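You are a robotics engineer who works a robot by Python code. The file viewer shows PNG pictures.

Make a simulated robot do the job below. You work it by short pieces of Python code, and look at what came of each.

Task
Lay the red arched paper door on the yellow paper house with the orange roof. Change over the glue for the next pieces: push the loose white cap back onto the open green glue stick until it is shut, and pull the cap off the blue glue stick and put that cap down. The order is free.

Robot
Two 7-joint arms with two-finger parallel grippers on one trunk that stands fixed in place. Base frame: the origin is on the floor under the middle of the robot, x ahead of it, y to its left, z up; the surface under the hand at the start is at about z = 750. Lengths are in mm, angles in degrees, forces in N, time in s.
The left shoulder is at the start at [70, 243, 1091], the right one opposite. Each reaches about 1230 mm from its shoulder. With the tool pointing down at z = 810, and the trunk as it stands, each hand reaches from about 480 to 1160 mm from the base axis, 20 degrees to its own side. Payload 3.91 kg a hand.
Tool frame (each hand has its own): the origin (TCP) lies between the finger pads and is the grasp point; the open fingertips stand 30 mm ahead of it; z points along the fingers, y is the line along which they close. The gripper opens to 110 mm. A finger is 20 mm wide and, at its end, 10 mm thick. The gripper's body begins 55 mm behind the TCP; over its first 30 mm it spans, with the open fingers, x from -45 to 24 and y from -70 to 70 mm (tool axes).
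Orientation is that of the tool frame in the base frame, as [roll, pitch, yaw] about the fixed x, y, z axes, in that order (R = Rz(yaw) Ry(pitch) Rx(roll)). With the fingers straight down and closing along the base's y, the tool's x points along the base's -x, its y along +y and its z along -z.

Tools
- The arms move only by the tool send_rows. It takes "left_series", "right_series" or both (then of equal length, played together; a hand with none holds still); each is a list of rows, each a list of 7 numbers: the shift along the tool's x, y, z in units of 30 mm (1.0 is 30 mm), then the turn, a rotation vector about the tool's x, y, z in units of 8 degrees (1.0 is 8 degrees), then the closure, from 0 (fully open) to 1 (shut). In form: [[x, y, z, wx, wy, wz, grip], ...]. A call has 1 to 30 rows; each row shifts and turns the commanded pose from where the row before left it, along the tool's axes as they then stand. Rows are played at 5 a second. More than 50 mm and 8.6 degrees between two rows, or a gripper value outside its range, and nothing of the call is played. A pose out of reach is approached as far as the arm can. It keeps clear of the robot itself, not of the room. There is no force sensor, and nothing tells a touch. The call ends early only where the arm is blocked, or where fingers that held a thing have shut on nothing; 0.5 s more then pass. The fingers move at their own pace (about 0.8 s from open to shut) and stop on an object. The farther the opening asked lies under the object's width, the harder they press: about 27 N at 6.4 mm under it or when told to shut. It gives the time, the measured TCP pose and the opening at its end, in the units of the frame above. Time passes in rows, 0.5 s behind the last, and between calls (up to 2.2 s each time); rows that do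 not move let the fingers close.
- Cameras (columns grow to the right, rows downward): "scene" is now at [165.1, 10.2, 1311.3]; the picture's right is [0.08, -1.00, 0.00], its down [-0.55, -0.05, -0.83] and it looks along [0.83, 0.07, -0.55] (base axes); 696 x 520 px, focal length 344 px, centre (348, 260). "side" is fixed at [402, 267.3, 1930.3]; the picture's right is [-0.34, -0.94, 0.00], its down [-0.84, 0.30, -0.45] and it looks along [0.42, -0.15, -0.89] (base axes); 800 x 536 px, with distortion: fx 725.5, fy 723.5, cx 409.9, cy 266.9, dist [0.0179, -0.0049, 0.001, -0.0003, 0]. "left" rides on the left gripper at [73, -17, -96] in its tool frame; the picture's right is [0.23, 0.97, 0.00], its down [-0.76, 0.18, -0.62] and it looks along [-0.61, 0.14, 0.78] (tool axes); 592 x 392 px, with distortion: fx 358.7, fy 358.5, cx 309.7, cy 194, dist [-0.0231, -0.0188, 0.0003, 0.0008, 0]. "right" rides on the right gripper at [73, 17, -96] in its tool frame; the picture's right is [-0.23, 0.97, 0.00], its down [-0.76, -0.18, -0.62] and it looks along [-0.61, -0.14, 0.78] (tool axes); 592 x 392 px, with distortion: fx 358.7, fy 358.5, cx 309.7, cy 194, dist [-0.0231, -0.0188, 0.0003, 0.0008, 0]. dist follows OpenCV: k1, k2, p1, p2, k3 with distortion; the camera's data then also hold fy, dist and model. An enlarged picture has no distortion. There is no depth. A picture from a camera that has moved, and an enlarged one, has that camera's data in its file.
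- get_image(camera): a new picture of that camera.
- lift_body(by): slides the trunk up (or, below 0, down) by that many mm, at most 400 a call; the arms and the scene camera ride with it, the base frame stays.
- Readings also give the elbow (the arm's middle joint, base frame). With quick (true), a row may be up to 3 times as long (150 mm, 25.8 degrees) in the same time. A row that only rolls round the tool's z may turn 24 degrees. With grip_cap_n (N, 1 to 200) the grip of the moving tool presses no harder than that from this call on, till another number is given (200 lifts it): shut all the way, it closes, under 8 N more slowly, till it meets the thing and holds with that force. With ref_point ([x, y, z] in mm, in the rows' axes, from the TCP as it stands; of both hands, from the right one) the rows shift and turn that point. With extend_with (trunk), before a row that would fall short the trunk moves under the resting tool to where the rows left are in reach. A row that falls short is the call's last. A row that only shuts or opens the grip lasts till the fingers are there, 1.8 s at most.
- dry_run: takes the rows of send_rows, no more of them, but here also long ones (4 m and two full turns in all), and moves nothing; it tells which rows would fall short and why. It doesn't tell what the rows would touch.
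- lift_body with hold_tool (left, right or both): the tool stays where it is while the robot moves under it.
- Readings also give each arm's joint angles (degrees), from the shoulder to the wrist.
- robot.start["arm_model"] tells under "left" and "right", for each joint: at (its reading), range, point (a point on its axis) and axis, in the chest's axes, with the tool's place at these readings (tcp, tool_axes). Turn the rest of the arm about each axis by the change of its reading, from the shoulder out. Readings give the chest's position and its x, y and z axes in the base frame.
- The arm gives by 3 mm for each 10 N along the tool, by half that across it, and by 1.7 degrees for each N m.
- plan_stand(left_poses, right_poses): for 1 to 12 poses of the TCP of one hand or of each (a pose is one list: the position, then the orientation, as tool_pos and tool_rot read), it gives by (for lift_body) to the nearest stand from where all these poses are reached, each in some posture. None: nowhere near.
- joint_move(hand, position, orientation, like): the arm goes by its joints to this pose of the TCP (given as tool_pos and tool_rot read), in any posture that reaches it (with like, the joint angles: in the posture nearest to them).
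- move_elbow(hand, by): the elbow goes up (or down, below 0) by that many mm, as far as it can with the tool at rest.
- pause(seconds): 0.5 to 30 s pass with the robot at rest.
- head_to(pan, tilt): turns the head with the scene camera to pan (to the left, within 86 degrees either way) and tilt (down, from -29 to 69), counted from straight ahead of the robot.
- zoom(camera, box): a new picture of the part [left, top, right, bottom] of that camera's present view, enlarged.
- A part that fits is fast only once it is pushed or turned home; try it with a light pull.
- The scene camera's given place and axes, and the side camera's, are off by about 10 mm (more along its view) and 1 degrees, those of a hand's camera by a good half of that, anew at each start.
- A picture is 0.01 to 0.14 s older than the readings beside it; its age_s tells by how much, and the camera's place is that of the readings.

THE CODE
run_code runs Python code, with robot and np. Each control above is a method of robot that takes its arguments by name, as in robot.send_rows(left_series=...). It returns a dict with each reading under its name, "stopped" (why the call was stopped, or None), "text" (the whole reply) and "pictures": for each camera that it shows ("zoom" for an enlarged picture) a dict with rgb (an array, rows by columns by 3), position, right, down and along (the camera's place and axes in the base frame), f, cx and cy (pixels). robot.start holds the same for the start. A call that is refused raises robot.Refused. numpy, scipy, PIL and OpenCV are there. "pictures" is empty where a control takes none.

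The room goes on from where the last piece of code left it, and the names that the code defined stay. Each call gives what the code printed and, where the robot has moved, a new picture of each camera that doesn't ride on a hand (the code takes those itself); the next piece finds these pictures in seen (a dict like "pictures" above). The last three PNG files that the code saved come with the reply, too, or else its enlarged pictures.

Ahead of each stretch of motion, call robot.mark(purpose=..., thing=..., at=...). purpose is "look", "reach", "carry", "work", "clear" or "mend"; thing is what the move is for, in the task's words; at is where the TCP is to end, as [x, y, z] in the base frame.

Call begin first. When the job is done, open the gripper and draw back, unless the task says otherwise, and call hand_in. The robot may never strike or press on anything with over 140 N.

Request:
begin()

```text
The code runs in /workdir/runs/start0.
time: 0.0
left_tool_pos: [748.3, 362.7, 1014.9]
left_tool_rot: [179.9, -0.1, -179.9]
left_width: 109.7
left_joint angles: [70.8, 54.1, -50.5, 105.8, 84.5, -115.4, 46.4]
left_elbow: [397.0, 662.6, 1001.6]
right_tool_pos: [871.3, -167.0, 969.3]
right_tool_rot: [-179.9, 0.1, 180.0]
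right_width: 110.0
right_joint angles: [71.8, 30.1, -53.1, 88.6, 71.3, -115.6, 48.9]
right_elbow: [538.1, -485.9, 961.7]
trunk travel left (down, up): [-536.0, 404.0]
chest position: [10.9, 1.6, 1090.1]
chest axes: [[0.9999, -0.0002, -0.0104], [0.0002, 1.0, -0.0015], [0.0104, 0.0015, 0.9999]]
head pan, tilt: [4.6, 33.1]
at 0 s; pictures: scene, side
```

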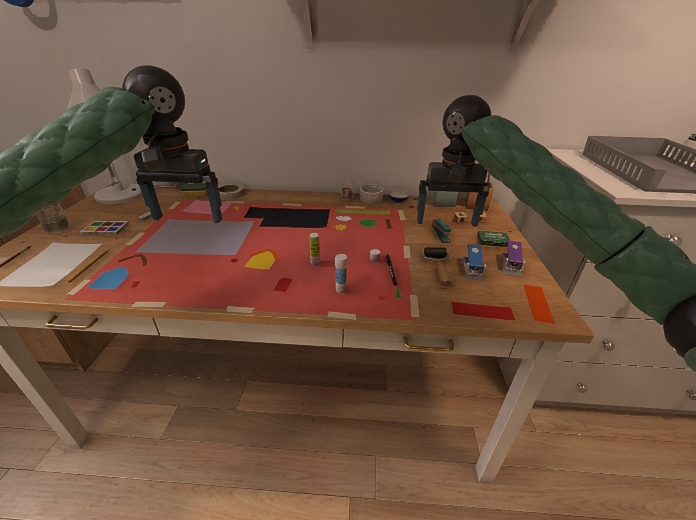

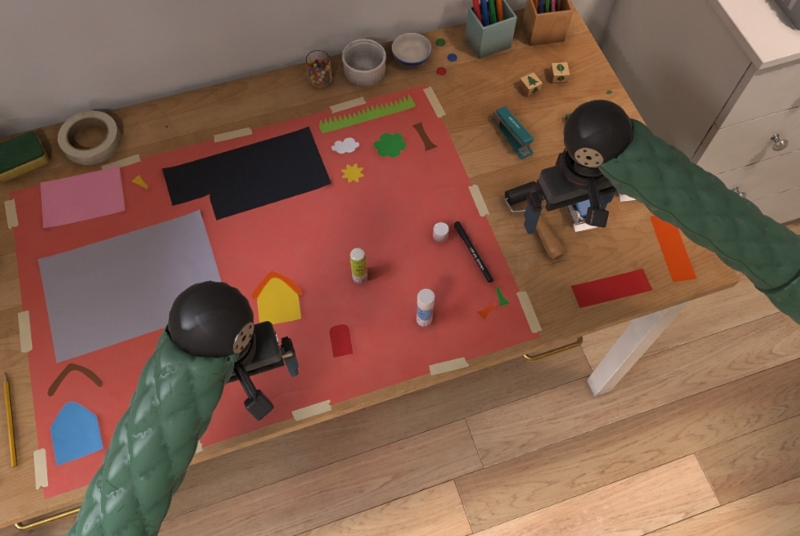

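```python
from PIL import Image
import cv2, json
print(robot.start.keys())
print(robot.start['text'])
print(json.dumps(robot.start['arm_model'],default=lambda o:o.tolist()))
for k,v in robot.start['pictures'].items():
    print(k,{a:b for a,b in v.items() if a!='rgb'})
z1=robot.zoom(camera='side',box=[230,210,470,370])
z2=robot.zoom(camera='scene',box=[230,215,410,315])
for z in (z1,z2):
    print(z['text']); print({a:b for a,b in z['pictures']['zoom'].items() if a!='rgb'}, z['pictures']['zoom']['rgb'].shape)
```

```text
dict_keys(['stopped', 'text', 'time', 'left_tool_pos', 'left_tool_rot', 'left_width', 'left_joint angles', 'left_elbow', 'right_tool_pos', 'right_tool_rot', 'right_width', 'right_joint angles', 'right_elbow', 'trunk travel left (down, up)', 'chest position', 'chest axes', 'head pan, tilt', 'pictures', 'arm_model'])
time: 0.0
left_tool_pos: [748.3, 362.7, 1014.9]
left_tool_rot: [179.9, -0.1, -179.9]
left_width: 109.7
left_joint angles: [70.8, 54.1, -50.5, 105.8, 84.5, -115.4, 46.4]
left_elbow: [397.0, 662.6, 1001.6]
right_tool_pos: [871.3, -167.0, 969.3]
right_tool_rot: [-179.9, 0.1, 180.0]
right_width: 110.0
right_joint angles: [71.8, 30.1, -53.1, 88.6, 71.3, -115.6, 48.9]
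right_elbow: [538.1, -485.9, 961.7]
trunk travel left (down, up): [-536.0, 404.0]
chest position: [10.9, 1.6, 1090.1]
chest axes: [[0.9999, -0.0002, -0.0104], [0.0002, 1.0, -0.0015], [0.0104, 0.0015, 0.9999]]
head pan, tilt: [4.6, 33.1]
{"left": {"at": [70.79, 54.09, -50.45, 105.76, 84.53, -115.35, 46.42], "range": [[-66.0, 170.0], [-23.0, 147.0], [-147.0, 147.0], [2.0, 144.0], [-164.0, 164.0], [-115.0, 115.0], [-172.0, 172.0]], "point": [[58.6, 154.2, 1.6], [58.6, 240.8, 1.7], [148.8, 372.3, -28.4], [388.7, 662.2, -83.8], [514.7, 581.8, -16.3], [723.2, 359.1, 132.6], [724.3, 359.3, 77.6]], "axis": [[0.0, -1.0, -0.0015], [0.3192, -0.0015, 0.9477], [-0.5558, -0.8103, 0.186], [0.2426, -0.372, -0.896], [-0.6143, 0.6559, -0.4387], [-0.7243, -0.6893, -0.0163], [-0.0199, -0.0028, 0.9998]], "slides": [false, false, false, false, false, false, false], "tcp": [727.0, 359.7, -57.4], "tool_axes": [[-0.9998, 0.0002, -0.0199], [0.0001, 1.0, 0.0028], [0.0199, 0.0028, -0.9998]]}, "right": {"at": [71.78, 30.08, -53.11, 88.62, 71.29, -115.63, 48.94], "range": [[-66.0, 170.0], [-23.0, 147.0], [-147.0, 147.0], [2.0, 144.0], [-164.0, 164.0], [-115.0, 115.0], [-172.0, 172.0]], "point": [[58.6, -157.6, 1.1], [58.6, -244.2, 1.0], [192.4, -325.4, -41.6], [525.5, -489.3, -124.3], [648.9, -400.1, -63.3], [846.9, -169.5, 87.9], [848.0, -169.5, 32.9]], "axis": [[0.0, -1.0, -0.0015], [-0.3027, 0.0015, -0.9531], [0.8248, -0.5008, -0.2627], [-0.0447, -0.5208, 0.8525], [0.5835, 0.6791, 0.4454], [0.7537, -0.657, 0.0144], [0.0203, 0.0013, -0.9998]], "slides": [false, false, false, false, false, false, false], "tcp": [850.8, -169.3, -102.1], "tool_axes": [[-0.9998, 0.0003, -0.0203], [0.0002, 1.0, 0.0013], [0.0203, 0.0013, -0.9998]]}}
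scene {'position': array([ 165.1,   10.2, 1311.3]), 'right': array([ 8.070e-02, -9.967e-01,  7.000e-04]), 'down': array([-0.5525, -0.0453, -0.8323]), 'along': array([ 0.8296,  0.0668, -0.5544]), 'f': 343.9, 'cx': 348.0, 'cy': 260.0, 'age_s': 0.133}
right {'position': array([ 799.7, -150.4, 1064.8]), 'right': array([ 0.2291,  0.9734, -0.0012]), 'down': array([ 0.7612, -0.1784,  0.6234]), 'along': array([ 0.6067, -0.1437, -0.7819]), 'f': 358.7, 'cx': 309.7, 'cy': 194.0, 'fy': 358.5, 'dist': array([-0.0231, -0.0188,  0.0003,  0.0008,  0.    ]), 'model': 'radial', 'age_s': 0.136}
left {'position': array([ 676.1,  347.1, 1110.9]), 'right': array([-0.2252,  0.9743,  0.001 ]), 'down': array([0.7622, 0.1755, 0.6231]), 'along': array([ 0.6069,  0.1411, -0.7821]), 'f': 358.7, 'cx': 309.7, 'cy': 194.0, 'fy': 358.5, 'dist': array([-0.0231, -0.0188,  0.0003,  0.0008,  0.    ]), 'model': 'radial', 'age_s': 0.106}
side {'position': array([ 402. ,  267.3, 1930.3]), 'right': array([-0.3381, -0.9411,  0.    ]), 'down': array([-0.8397,  0.3016, -0.4515]), 'along': array([ 0.4249, -0.1526, -0.8923]), 'f': 725.5, 'cx': 409.9, 'cy': 266.9, 'fy': 723.5, 'dist': array([ 0.0179, -0.0049,  0.001 , -0.0003,  0.    ]), 'model': 'radial', 'age_s': 0.11}
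3.34 times; it has an f, cx and cy of its own
{'position': array([ 402. ,  267.3, 1930.3]), 'right': array([-0.3381, -0.9411,  0.    ]), 'down': array([-0.8397,  0.3016, -0.4515]), 'along': array([ 0.4249, -0.1526, -0.8923]), 'f': 2421.1, 'cx': 599.4, 'cy': 191.5, 'age_s': 0.11} (538, 800, 3)
3.87 times; it has an f, cx and cy of its own
{'position': array([ 165.1,   10.2, 1311.3]), 'right': array([ 8.070e-02, -9.967e-01,  7.000e-04]), 'down': array([-0.5525, -0.0453, -0.8323]), 'along': array([ 0.8296,  0.0668, -0.5544]), 'f': 1329.7, 'cx': 456.3, 'cy': 240.7, 'age_s': 0.133} (520, 696, 3)
at 0 s; pictures: 002_zoom.png, 003_zoom.png
```

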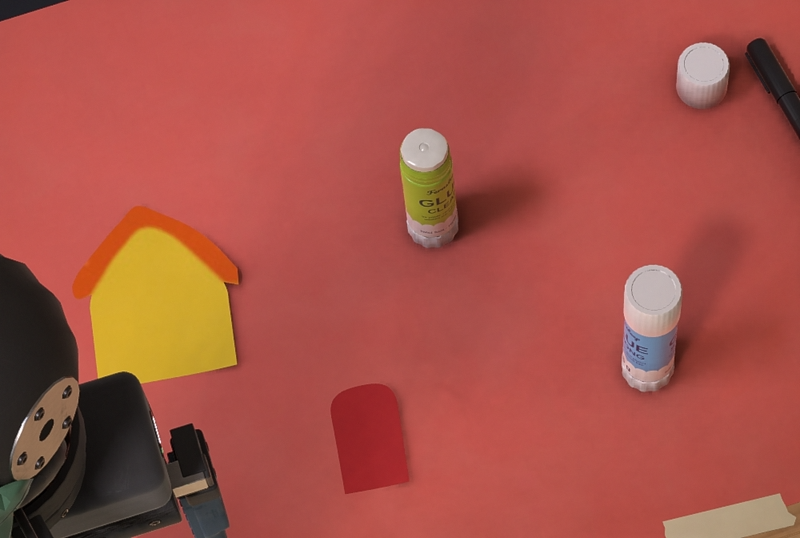

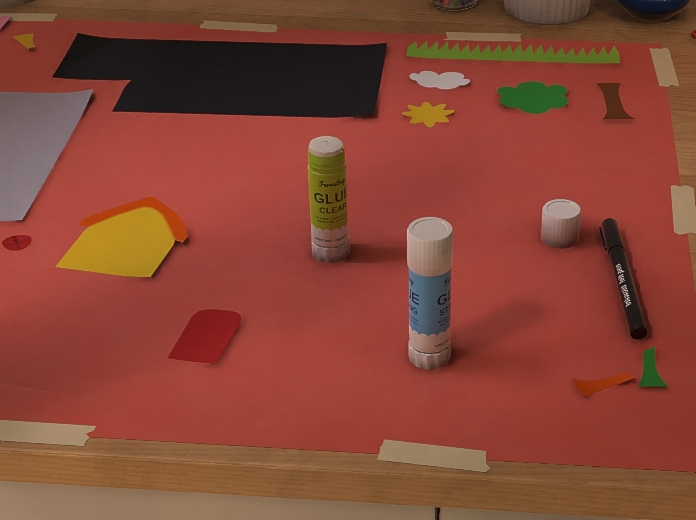

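```python
P={}
def save(p,name):
    Image.fromarray(np.asarray(p['rgb']).astype(np.uint8)).save(name+'.png')
def Z(cam,box,name):
    r=robot.zoom(camera=cam,box=box); p=r['pictures']['zoom']; P[name]=p; save(p,name); return p
def G(cam,name):
    r=robot.get_image(camera=cam); p=r['pictures'][cam]; P[name]=p; save(p,name); return p
P['z1']=z1['pictures']['zoom'];P['z2']=z2['pictures']['zoom']
G('left','l0');G('right','r0')
Z('scene',[235,240,315,300],'door_sc')
```

```text
at 0 s; pictures: l0.png, r0.png, door_sc.png
```

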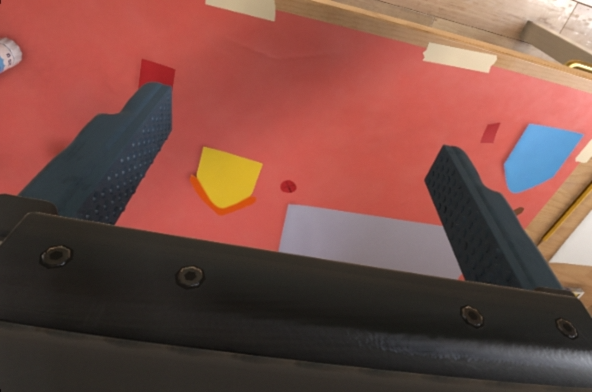

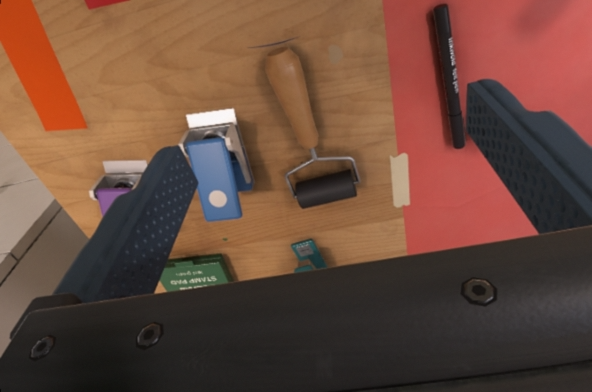

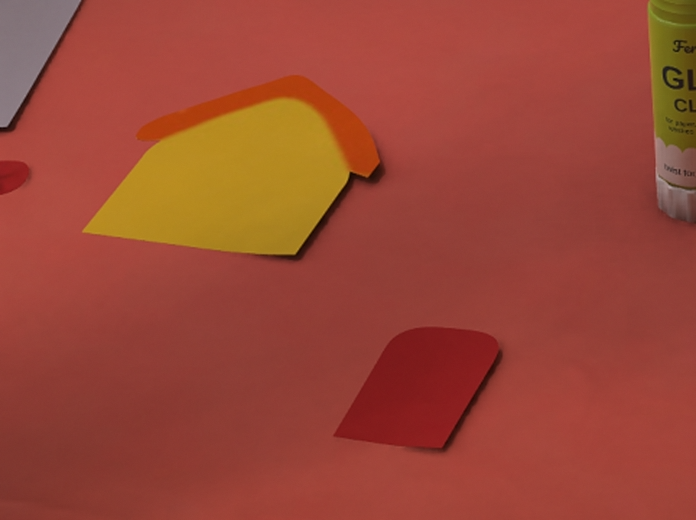

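```python
from scipy.spatial.transform import Rotation as Rot
def ray(p,u,v):
    f=p['f'];fy=p.get('fy',f)
    if 'dist' in p and p['dist'] is not None:
        K=np.array([[f,0,p['cx']],[0,fy,p['cy']],[0,0,1.]])
        x,y=cv2.undistortPoints(np.array([[[u,v]]],float),K,np.array(p['dist'],float))[0,0]
    else: x,y=(u-p['cx'])/f,(v-p['cy'])/fy
    d=np.array(p['along'])+x*np.array(p['right'])+y*np.array(p['down'])
    return np.array(p['position'],float),d/np.linalg.norm(d)
def onz(p,u,v,z=750):
    o,d=ray(p,u,v); return o+d*(z-o[2])/d[2]
def proj(p,X):
    X=np.asarray(X,float)-np.array(p['position'])
    x=X@np.array(p['right']);y=X@np.array(p['down']);z=X@np.array(p['along'])
    x=x/z;y=y/z
    if 'dist' in p and p['dist'] is not None:
        k1,k2,p1,p2,k3=p['dist'];r2=x*x+y*y;k=1+k1*r2+k2*r2*r2+k3*r2**3
        x,y=x*k+2*p1*x*y+p2*(r2+2*x*x),y*k+p1*(r2+2*y*y)+2*p2*x*y
    return np.stack([p['f']*x+p['cx'],p.get('fy',p['f'])*y+p['cy']],-1)
def tri(obs):
    A=np.zeros((3,3));b=np.zeros(3);rs=[]
    for p,u,v in obs:
        o,d=ray(p,u,v);M=np.eye(3)-np.outer(d,d);A+=M;b+=M@o;rs.append((o,M))
    X=np.linalg.solve(A,b)
    return X,[round(float(np.linalg.norm(M@(X-o))),1) for o,M in rs]
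np.set_printoptions(precision=2,suppress=True,linewidth=150)
pts={'door_bl':((345,493),(168,357)),'door_br':((409,482),(217,363)),'house_br':((237,365),(151,277)),'roof_top':((141,206),(153,197)),
'green_top':((424,147),(326,145)),'blue_top':((654,288),(430,228)),'cap_top':((704,62),(562,208))}
for k,(a,b) in pts.items():
    print(k,tri([(P['z1'],*a),(P['z2'],*b)]),onz(P['z1'],*a),onz(P['z2'],*b))
print(onz(P['l0'],175,68),onz(P['l0'],142,59),onz(P['l0'],203,147),onz(P['l0'],263,163))
Z('side',[310,300,380,370],'door_side')
Z('scene',[290,222,390,300],'glue_sc')
Z('side',[335,210,470,335],'glue_side')
```

```text
door_bl (array([838.18, 251.32, 761.08]), [4.5, 4.5]) [844.81 247.2  750.  ] [848.47 259.77 750.  ]
door_br (array([833.19, 218.11, 761.69]), [3.6, 3.6]) [839.39 214.42 750.  ] [844.86 225.45 750.  ]
house_br (array([922.31, 284.53, 765.11]), [5.5, 5.5]) [932.16 279.91 750.  ] [939.05 296.46 750.  ]
roof_top (array([1026.36,  309.42,  767.58]), [7.6, 7.6]) [1040.13  303.42  750.  ] [1048.08  324.95  750.  ]
green_top (array([966.17, 161.86, 853.42]), [4.4, 4.4]) [1022.63  147.18  750.  ] [1142.79  200.56  750.  ]
blue_top (array([851.4 ,  79.66, 862.28]), [2.3, 2.3]) [899.65  57.51 750.  ] [1021.     99.51  750.  ]
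cap_top (array([999.21,  -4.32, 788.8 ]), [3.7, 3.7]) [1020.88  -17.38  750.  ] [1058.34   -1.7   750.  ]
[827.89 242.68 750.  ] [825.72 210.12 750.  ] [915.7  274.94 750.  ] [922.24 346.64 750.  ]
at 0 s; pictures: door_side.png, glue_sc.png, glue_side.png
```

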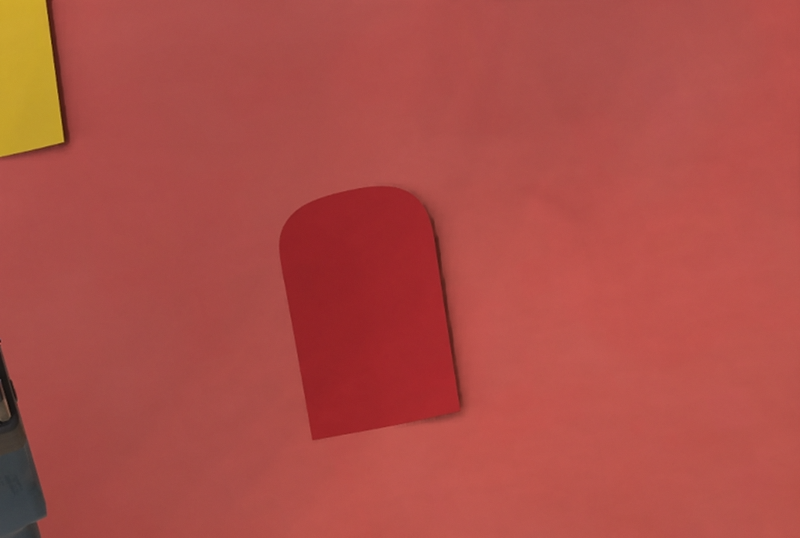

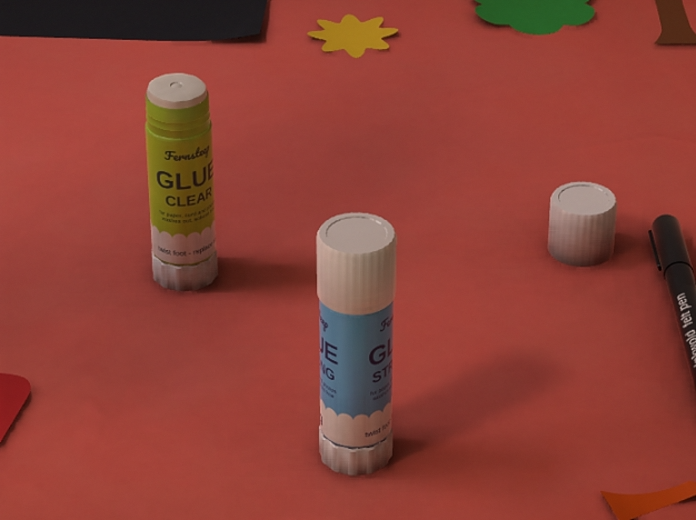

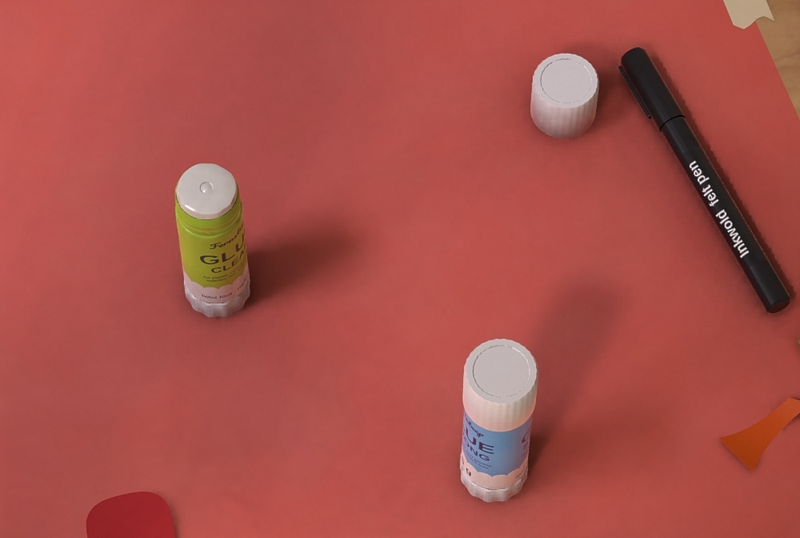

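```python
Z('scene',[110,120,250,230],'lg_sc')
Z('scene',[390,130,520,235],'rg_sc')
Z('side',[500,140,640,245],'rg_side')
```

```text
at 0 s; pictures: lg_sc.png, rg_sc.png, rg_side.png
```

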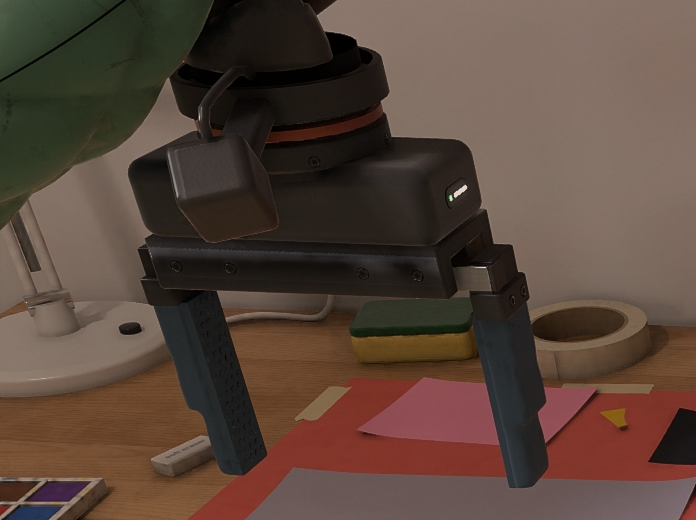

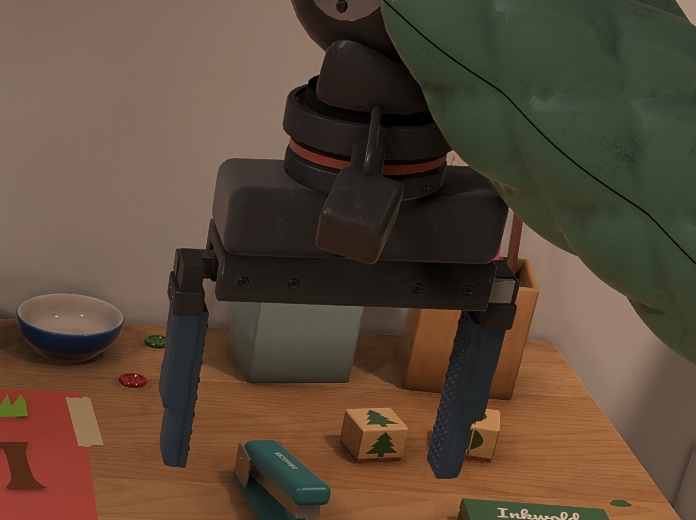

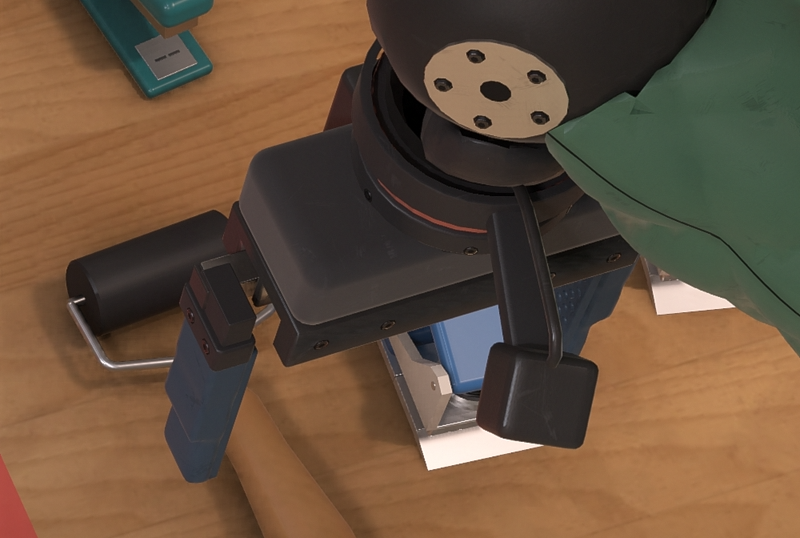

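```python
S=robot.start
def TR(r,h):
    return np.array(r[h+'_tool_pos'],float),Rot.from_euler('xyz',r[h+'_tool_rot'],degrees=True).as_matrix()
for h,names in (('left',['lg_sc','l0']),('right',['rg_sc','rg_side','r0'])):
    t,R=TR(S,h)
    for n in names:
        print(n)
        for sy in (1,-1):
            print('  ',sy,[proj(P[n],t+R@np.array([x,sy*y,30])).round(0).tolist() for x,y in ((10,55),(10,65),(-10,55),(-10,65))])
Z('left',[100,30,340,230],'l0a')
Z('left',[400,20,592,230],'l0b')
Z('right',[360,0,592,230],'r0a')
```

```text
lg_sc
   1 [[286.0, 511.0], [263.0, 510.0], [310.0, 489.0], [287.0, 488.0]]
   -1 [[540.0, 521.0], [564.0, 522.0], [558.0, 499.0], [581.0, 500.0]]
l0
   1 [[444.0, 148.0], [466.0, 153.0], [423.0, 186.0], [444.0, 190.0]]
   -1 [[167.0, 91.0], [139.0, 85.0], [168.0, 137.0], [142.0, 132.0]]
rg_sc
   1 [[208.0, 491.0], [186.0, 491.0], [204.0, 471.0], [182.0, 470.0]]
   -1 [[455.0, 501.0], [478.0, 501.0], [445.0, 480.0], [467.0, 480.0]]
rg_side
   1 [[240.0, 478.0], [210.0, 488.0], [214.0, 425.0], [184.0, 435.0]]
   -1 [[563.0, 374.0], [592.0, 365.0], [535.0, 322.0], [563.0, 313.0]]
r0
   1 [[451.0, 89.0], [479.0, 84.0], [451.0, 136.0], [477.0, 131.0]]
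   -1 [[174.0, 149.0], [152.0, 154.0], [194.0, 187.0], [174.0, 191.0]]
at 0 s; pictures: l0a.png, l0b.png, r0a.png
```

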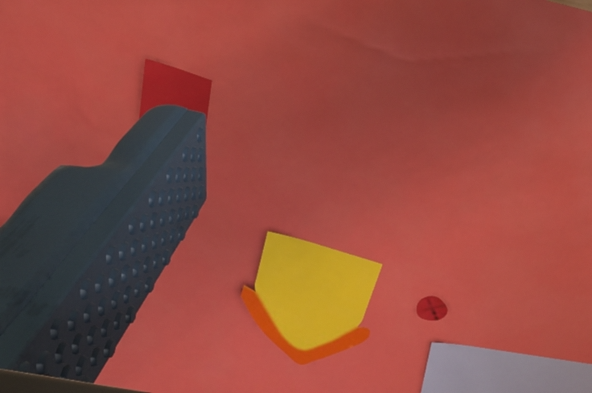

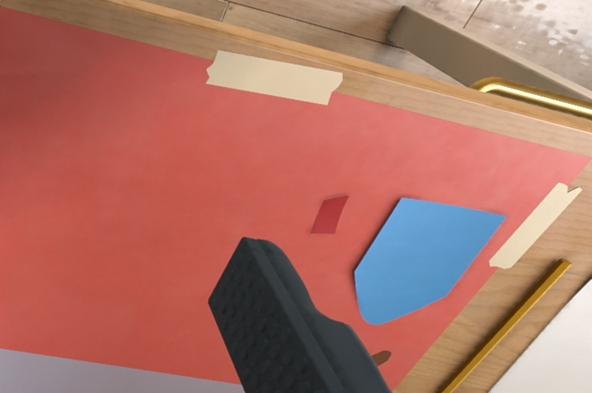

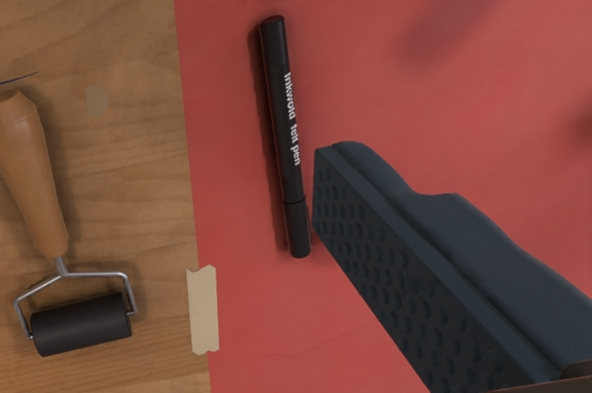

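```python
Z('scene',[60,235,180,325],'scA')
Z('scene',[445,255,565,345],'scB')
Z('scene',[320,235,440,325],'scC')
```

```text
at 0 s; pictures: scA.png, scB.png, scC.png
```

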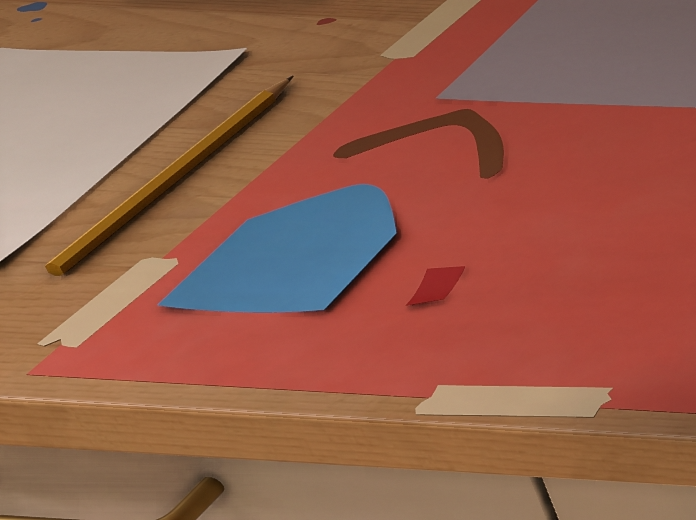

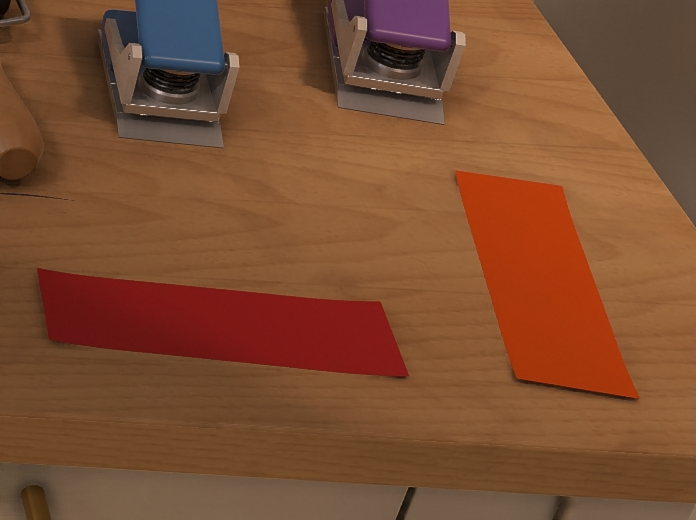

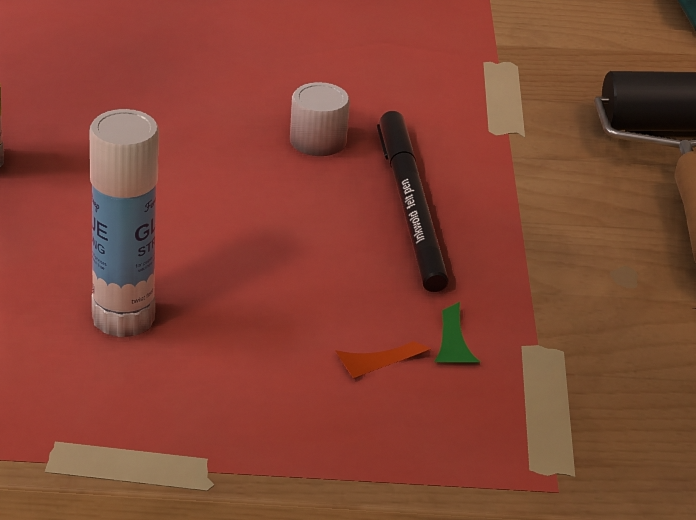

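```python
Z('side',[0,385,170,500],'siA')
Z('side',[555,205,715,315],'siB')
Z('side',[400,175,560,295],'siC')
```

```text
at 0 s; pictures: siA.png, siB.png, siC.png
```

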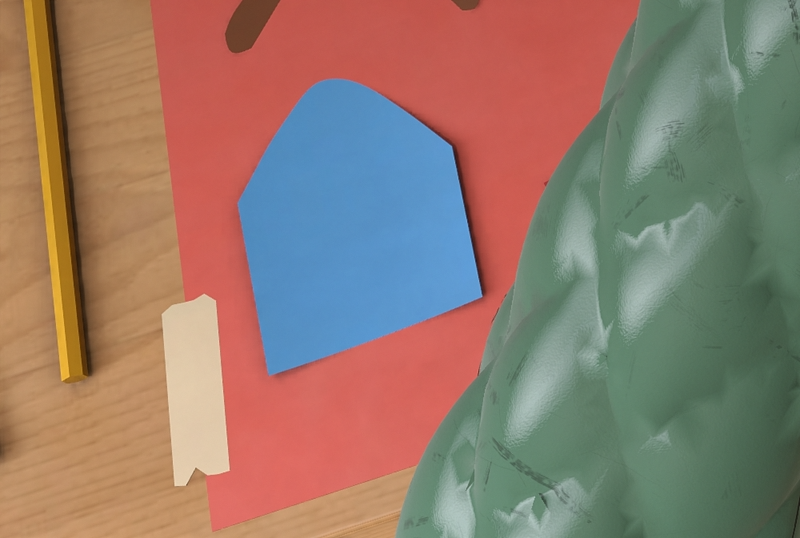

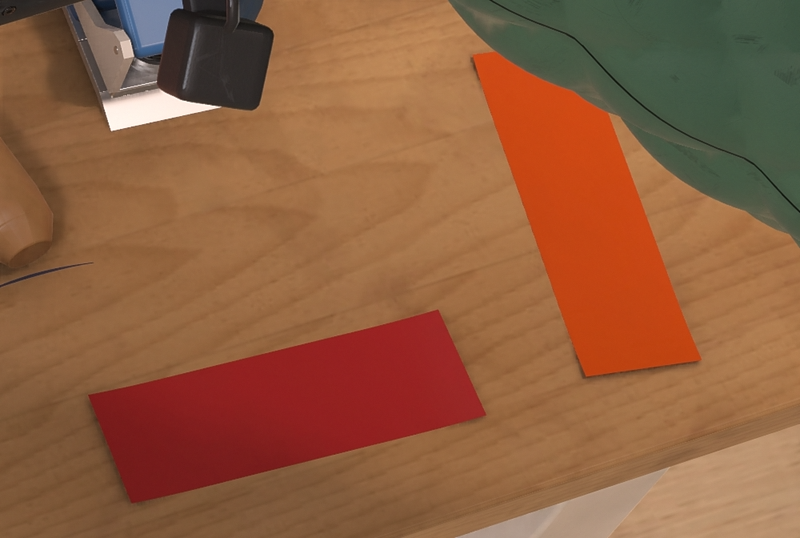

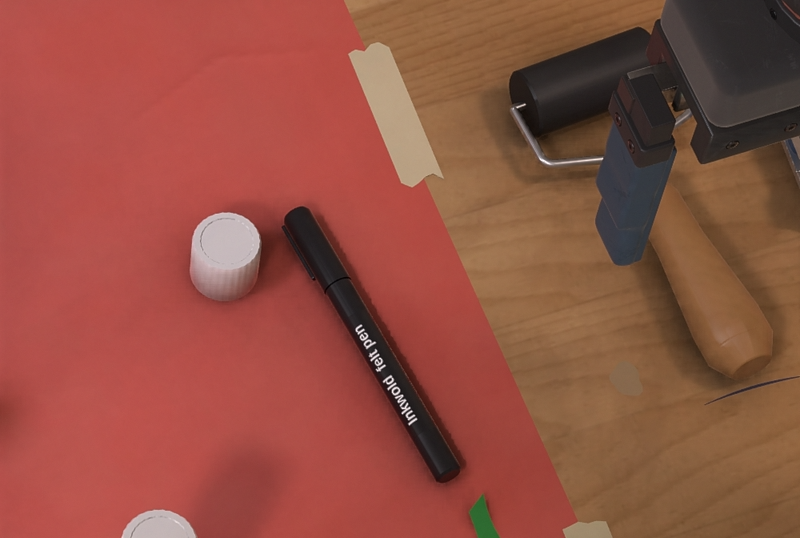

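```python
Z('right',[0,0,260,200],'r0b')
Z('left',[0,0,290,150],'l0c')
Z('scene',[200,235,320,325],'scD')
```

```text
at 0 s; pictures: r0b.png, l0c.png, scD.png
```

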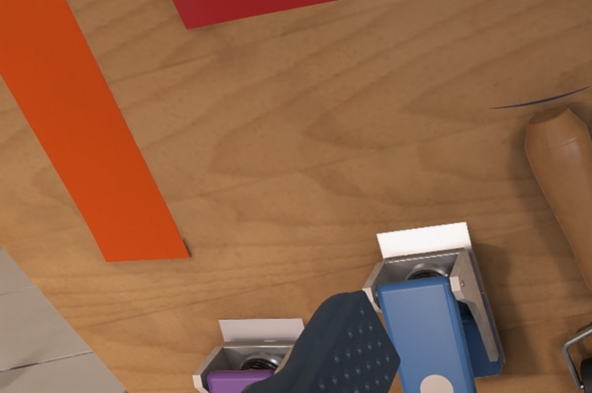

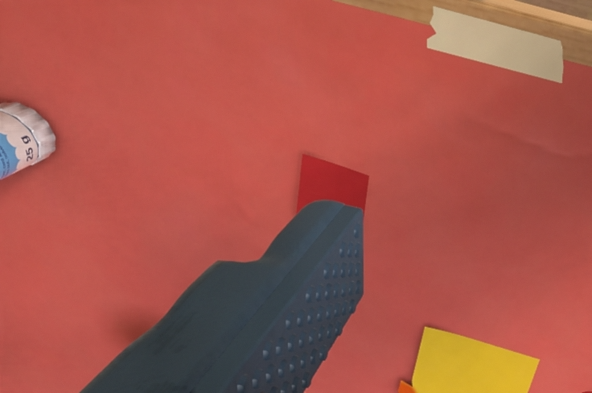

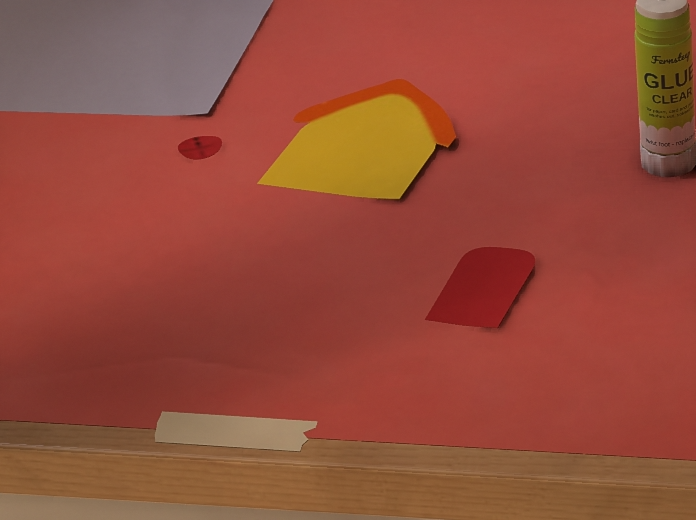

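```python
Z('side',[220,310,380,425],'siD')
Z('side',[400,270,560,385],'siE')
Z('right',[130,120,250,200],'r0c')
```

```text
at 0 s; pictures: siD.png, siE.png, r0c.png
```

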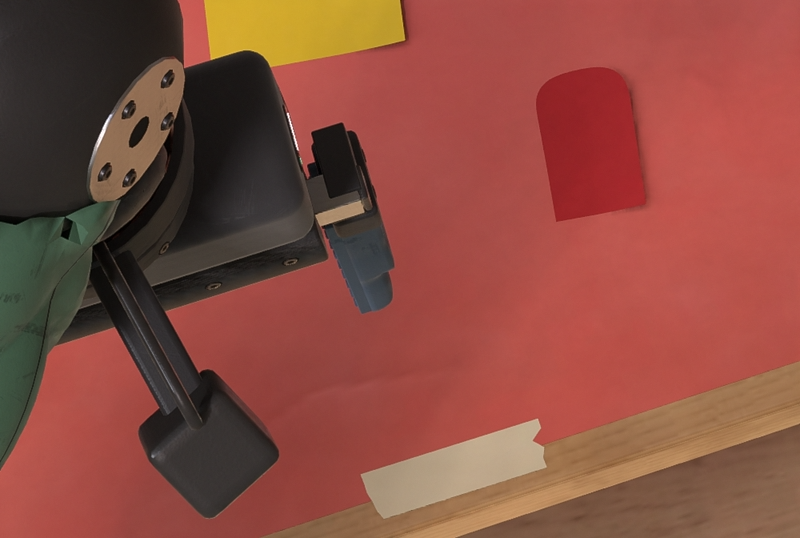

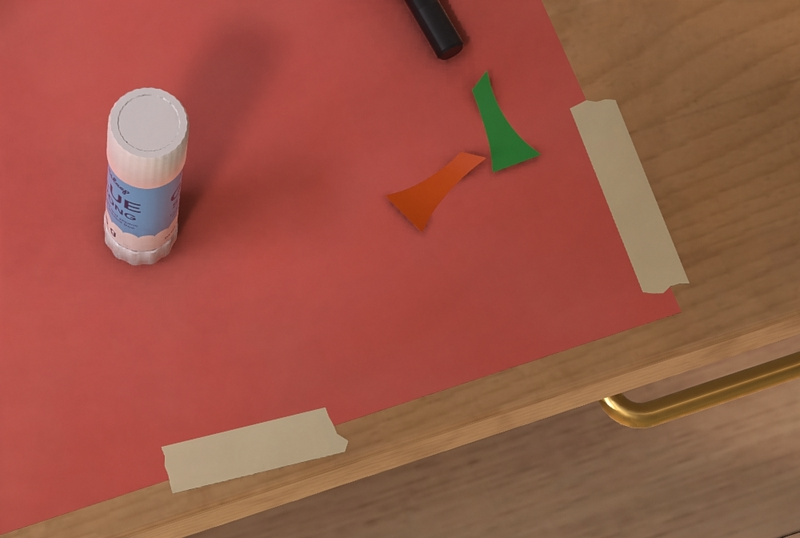

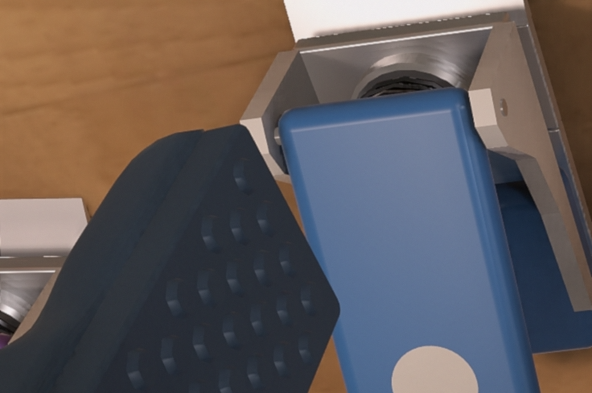

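```python
from scipy.optimize import least_squares
CAM={};RD={}
for n in ['z1','door_side','glue_side','rg_side','siA','siB','siC','siD','siE']: CAM[n]='side'
for n in ['z2','door_sc','glue_sc','lg_sc','rg_sc','scA','scB','scC','scD']: CAM[n]='scene'
for n in ['l0','l0a','l0b','l0c']: CAM[n]='left'
for n in ['r0','r0a','r0b','r0c']: CAM[n]='right'
for n in CAM: RD[n]=S
last=S
def Z(cam,box,name):
    r=robot.zoom(camera=cam,box=[int(round(b)) for b in box]); p=r['pictures']['zoom']; P[name]=p; CAM[name]=cam; RD[name]=last; save(p,name); return p
def G(cam,name):
    r=robot.get_image(camera=cam); p=r['pictures'][cam]; P[name]=p; CAM[name]=cam; RD[name]=last; save(p,name); return p
# world points: name: (kind, [(pic,u,v)])
W={
'tapeF_fl':('flat',[('scD',162,411),('siD',361,475),('l0c',563,83)]),
'tapeF_fr':('flat',[('scD',317,421),('siD',538,418),('l0c',427,48)]),
'tapeF_nr':('flat',[('scD',301,451),('siD',546,467),('l0c',434,7)]),
'tapeF_nl':('flat',[('scD',155,442),('siD',384,519),('l0c',561,41)]),
'tapeL_fl':('flat',[('scA',437,385),('l0b',328,105)]),
'tapeL_fr':('flat',[('scA',612,388),('l0b',206,83)]),
'tapeL_nr':('flat',[('scA',594,417),('l0b',218,50)]),
'tapeL_nl':('flat',[('scA',415,414),('l0b',343,73)]),
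'mat_nl':('flat',[('scA',28,374),('siA',213,530),('l0b',590,157)]),
'mat_nr':('flat',[('scC',558,491),('siE',680,312)]),
'tapeR_fl':('flat',[('scC',483,62),('siC',349,52),('r0a',219,350)]),
'tapeR_nr':('flat',[('scC',525,137),('siC',443,178),('r0a',186,266)]),
'tapeR2_fl':('flat',[('scC',521,346),('siE',570,109)]),
'tapeR2_nr':('flat',[('scC',575,476),('siE',689,283)]),
'tapeG_fl':('flat',[('scC',55,441),('siE',162,447)]),
'tapeG_fr':('flat',[('scC',208,458),('siE',325,408)]),
'tapeG_nl':('flat',[('scC',45,472),('siE',173,493)]),
'ink':('flat',[('scB',73,200),('siB',95,263),('r0b',489,108)]),
'blueh_bl':('near',[('scA',158,306),('siA',270,375),('l0b',505,216)]),
'blueh_br':('near',[('scA',324,310),('siA',482,297),('l0b',401,198)]),
'door_bl':('near',[('scD',425,319),('door_side',313,440),('l0a',212,81)]),
'door_br':('near',[('scD',498,327),('door_side',459,411),('l0a',146,59)]),
'house_br':('near',[('scD',400,199),('door_side',64,143),('l0a',268,232)]),
'house_bl':('near',[('scD',257,184),('l0a',382,265)]),
'grey_br':('near',[('scD',209,114),('l0a',432,342)]),
'or_fl':('near',[('scB',456,170),('siB',474,55),('r0b',187,258)]),
'or_fr':('near',[('scB',562,185),('r0b',106,262)]),
'or_nr':('near',[('scB',638,398),('siB',700,360)]),
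'red_fr':('near',[('scB',381,302),('siB',438,310),('r0b',187,29)]),
'red_fl':('near',[('scB',37,268),('siB',89,395)]),
'punch_nl':('near',[('scB',119,137),('siB',111,131),('r0b',466,223)]),
'green_top':('free',[('glue_sc',176,86),('glue_side',207,187)]),
'blue_top':('free',[('glue_sc',357.5,234),('glue_side',501,371)]),
'cap_top':('free',[('glue_sc',583.5,197),('glue_side',566,80)]),
}
# tool points: (pic,hand,kind,sx,sy,u,v)
T=[('l0a','left','pad',1,-1,206,114),('l0a','left','pad',-1,-1,207,199),('l0b','left','pad',1,1,243,237),('l0b','left','pad',-1,1,208,301),
('r0a','right','pad',1,1,314,149),('r0a','right','pad',-1,1,313,229),('r0c','right','pad',1,-1,244,123),('r0c','right','pad',-1,-1,341,312)]
def scr(pic,hand,d):
    for k,(u,v) in d.items(): T.append((pic,hand,'scr',abs(k),np.sign(k),u,v))
scr('l0','left',{-2:(57,257),-1:(190,276),1:(472,316),2:(567,329)})
scr('r0','right',{-2:(42,347),-1:(150,335),1:(479,291)})
scr('lg_sc','left',{2:(177,266),1:(230,269),-1:(362,273),-2:(417,276)})
scr('rg_sc','right',{2:(243,282),1:(293,283),-1:(417,288),-2:(469,290)})
scr('rg_side','right',{2:(321,345),1:(388,326),-2:(614,258)})
scr('siD','left',{-2:(290,262),-1:(213,286)})
cams=['scene','side','left','right']
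OFF={c:np.zeros(6) for c in cams}
def corr(p,o):
    A=np.array([p['right'],p['down'],p['along']]).T
    q={k:v for k,v in p.items()}
    q['position']=np.array(p['position'])+A@o[:3]
    B=A@Rot.from_rotvec(np.radians(o[3:])).as_matrix()
    q['right'],q['down'],q['along']=B.T
    return q
def C(n): return corr(P[n],OFF[CAM[n]])
def BA(verbose=True):
    global X,ZT,GEO
    names=list(W)
    x0=np.concatenate([np.concatenate([OFF[c] for c in cams]),[750,10,30,24,25,45,-62]]+[tri([(C(n),u,v) for n,u,v in W[k][1]])[0] for k in names])
    lab=[]
    def res(x,keep=False):
        r=[]
        o={c:x[6*i:6*i+6] for i,c in enumerate(cams)}
        zt,pw,pz,sx,y1,y2,sz=x[24:31]
        cc={}
        def g(n):
            if n not in cc: cc[n]=corr(P[n],o[CAM[n]])
            return cc[n]
        for c in cams:
            s=np.array([7,7,12,.7,.7,.7])*(1 if c in('scene','side') else .55)
            r+=list(o[c]/s)
        r+=[(zt-750)/5,(pw-10)/.7,(pz-30)/.5,(sx-24)/3]
        for i,k in enumerate(names):
            Xk=x[31+3*i:34+3*i];kind,obs=W[k]
            if kind=='flat': r.append((Xk[2]-zt)/.3)
            if kind=='near': r.append((Xk[2]-zt-1.5)/1.5)
            for n,u,v in obs:
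                e=proj(g(n),Xk)-[u,v]
                s=np.hypot(1.0,0.25*P[n]['f']/np.linalg.norm(Xk-P[n]['position']))
                r+=list(e/s)
                if keep: lab.append((k,n,e/s))
        for n,h,kind,a,b,u,v in T:
            t,R=TR(RD[n],h)
            loc=[a*pw,b*RD[n][h+'_width']/2,pz] if kind=='pad' else [sx,b*(y1 if a==1 else y2),sz]
            Xk=t+R@np.array(loc)
            e=proj(g(n),Xk)-[u,v]
            s=np.hypot(1.0,(0.3 if CAM[n]==h else 0.6)*P[n]['f']/np.linalg.norm(Xk-P[n]['position']))
            r+=list(e/s)
            if keep: lab.append((kind+str((a,b)),n,e/s))
        return np.array(r)
    sol=least_squares(res,x0,loss='soft_l1',f_scale=2)
    x=sol.x;res(x,True)
    sd=np.sqrt(np.diag(np.linalg.inv(sol.jac.T@sol.jac)))
    for i,c in enumerate(cams): OFF[c]=x[6*i:6*i+6]; print(c,OFF[c],sd[6*i:6*i+6])
    ZT=x[24];GEO=x[25:31];print('zt',ZT,sd[24],'geo',GEO,'cost',sol.cost,len(sol.fun))
    X={k:x[31+3*i:34+3*i] for i,k in enumerate(names)}
    for i,k in enumerate(names):
        if verbose or W[k][0]!='flat': print(k,X[k],sd[31+3*i:34+3*i])
    for l in lab:
        if np.abs(l[2]).max()>2: print('  out',l)
BA()
```

```text
scene [-3.11 14.64 10.48  0.18  1.06 -0.25] [1.1  1.63 0.64 0.12 0.08 0.03]
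side [ 2.15 -0.38 -1.23 -0.23  0.22 -1.03] [1.81 2.55 1.07 0.13 0.09 0.06]
left [-1.37  1.41 -2.37 -0.39  0.08 -0.17] [0.23 0.49 0.53 0.14 0.08 0.06]
right [-3.93  1.8   5.22  0.3   0.08 -0.03] [0.25 0.49 0.52 0.15 0.1  0.1 ]
zt 746.2849756031113 0.7645787766643418 geo [  9.61  29.93  22.57  25.1   45.81 -62.24] cost 24.924467661312868 283
tapeF_fl [766.62 332.76 746.33] [0.7  0.48 0.81]
tapeF_fr [766.16 267.44 746.35] [0.67 0.43 0.81]
tapeF_nr [748.21 269.39 746.23] [0.65 0.44 0.8 ]
tapeF_nl [748.56 329.   746.27] [0.68 0.46 0.81]
tapeL_fl [764.15 558.43 746.31] [0.91 0.82 0.82]
tapeL_fr [768.46 485.57 746.31] [0.86 0.7  0.82]
tapeL_nr [750.6  484.04 746.28] [0.83 0.69 0.81]
tapeL_nl [746.12 556.88 746.3 ] [0.88 0.8  0.81]
mat_nl [756.89 730.38 746.2 ] [0.94 1.02 0.81]
mat_nr [ 756.52 -111.33  746.3 ] [0.64 0.48 0.81]
tapeR_fl [1086.96 -104.06  746.3 ] [1.12 0.58 0.82]
tapeR_nr [1014.48 -119.78  746.26] [0.99 0.52 0.82]
tapeR2_fl [ 846.79 -104.34  746.29] [0.73 0.48 0.81]
tapeR2_nr [ 766.04 -119.12  746.28] [0.65 0.48 0.81]
tapeG_fl [768.9   90.32 746.32] [0.67 0.42 0.81]
tapeG_fr [763.87  28.06 746.32] [0.66 0.43 0.81]
tapeG_nl [750.92  92.35 746.25] [0.65 0.42 0.81]
ink [ 878.79 -228.59  746.31] [0.68 0.5  0.81]
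blueh_bl [802.04 705.66 748.41] [0.98 1.07 1.04]
blueh_br [805.77 633.52 748.13] [0.95 0.95 1.07]
door_bl [835.16 240.29 746.95] [0.76 0.42 1.04]
door_br [830.96 207.24 747.82] [0.74 0.41 1.02]
house_br [922.04 274.16 748.14] [0.9  0.47 1.12]
house_bl [931.23 346.2  746.64] [1.46 0.71 1.33]
grey_br [987.8  389.37 747.49] [1.75 0.85 1.38]
or_fl [ 913.87 -406.71  748.33] [0.88 0.85 1.1 ]
or_fr [ 906.54 -450.69  748.12] [1.   1.03 1.07]
or_nr [ 768.75 -425.87  747.66] [0.87 0.87 1.14]
red_fr [ 818.81 -342.61  747.47] [0.67 0.66 0.97]
red_fl [ 828.58 -203.1   747.67] [0.87 0.6  1.13]
punch_nl [ 929.15 -258.93  746.24] [0.91 0.65 1.2 ]
green_top [967.81 152.07 837.58] [1.   0.46 1.18]
blue_top [851.93  69.3  845.88] [0.82 0.38 1.05]
cap_top [1002.05  -15.71  772.71] [1.14 0.51 1.31]
at 0 s; pictures: none, as the robot has not moved
```

```python
from PIL import ImageDraw
def rect_vert(n,c,w=50,h0=-10,h1=110,s=7):
    p=C(n);d=np.array(c[:2])-p['position'][:2];d/=np.linalg.norm(d);lat=np.array([d[1],-d[0],0])
    a=np.arange(-w/2,w/2,1/s);b=np.arange(h1,h0,-1/s)
    A,B=np.meshgrid(a,b);Xs=np.array([c[0],c[1],ZT])+A[...,None]*lat+B[...,None]*np.array([0,0,1.])
    uv=proj(p,Xs).astype(np.float32)
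    im=Image.fromarray(cv2.remap(np.asarray(p['rgb']).astype(np.uint8),uv[...,0],uv[...,1],cv2.INTER_CUBIC))
    dr=ImageDraw.Draw(im)
    for z in range(0,h1,10): y=(h1-z)*s; dr.line([(0,y),(60,y)],fill='yellow'); dr.text((2,y-11),str(z),fill='white'); dr.line([(w*s-60,y),(w*s,y)],fill='yellow')
    for x in (-15,0,15): dr.line([((x+w/2)*s,0),((x+w/2)*s,(h1-h0)*s)],fill='cyan')
    return im
def hcat(ims,name):
    o=Image.new('RGB',(sum(i.width for i in ims),max(i.height for i in ims)));x=0
    for i in ims:o.paste(i,(x,0));x+=i.width
    o.save(name+'.png')
hcat([rect_vert('glue_sc',X[k]) for k in ('green_top','blue_top','cap_top')],'v1')
hcat([rect_vert('glue_side',X[k]) for k in ('green_top','blue_top','cap_top')],'v2')
def ortho(n,x0,x1,y0,y1,z=None,s=5,step=10):
    p=C(n);z=ZT+1 if z is None else z
    A,B=np.meshgrid(np.arange(y1,y0,-1/s),np.arange(x1,x0,-1/s));Xs=np.stack([B,A,np.full_like(A,z)],-1)
    uv=proj(p,Xs).astype(np.float32)
    im=Image.fromarray(cv2.remap(np.asarray(p['rgb']).astype(np.uint8),uv[...,0],uv[...,1],cv2.INTER_CUBIC))
    dr=ImageDraw.Draw(im)
    for x in range(int(np.ceil(x0/step)*step),int(x1),step):
        dr.text((0,(x1-x)*s-5),str(x),fill='white')
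        for y in range(int(np.ceil(y0/step)*step),int(y1),step):
            u,v=(y1-y)*s,(x1-x)*s; dr.line([(u-2,v),(u+2,v)],fill='cyan');dr.line([(u,v-2),(u,v+2)],fill='cyan')
    for y in range(int(np.ceil(y0/step)*step),int(y1),step): dr.text(((y1-y)*s-8,0),str(y),fill='white')
    return im
ortho('z1',815,1040,190,365,s=4).save('o1.png')
```

```text
at 0 s; pictures: v1.png, v2.png, o1.png
```

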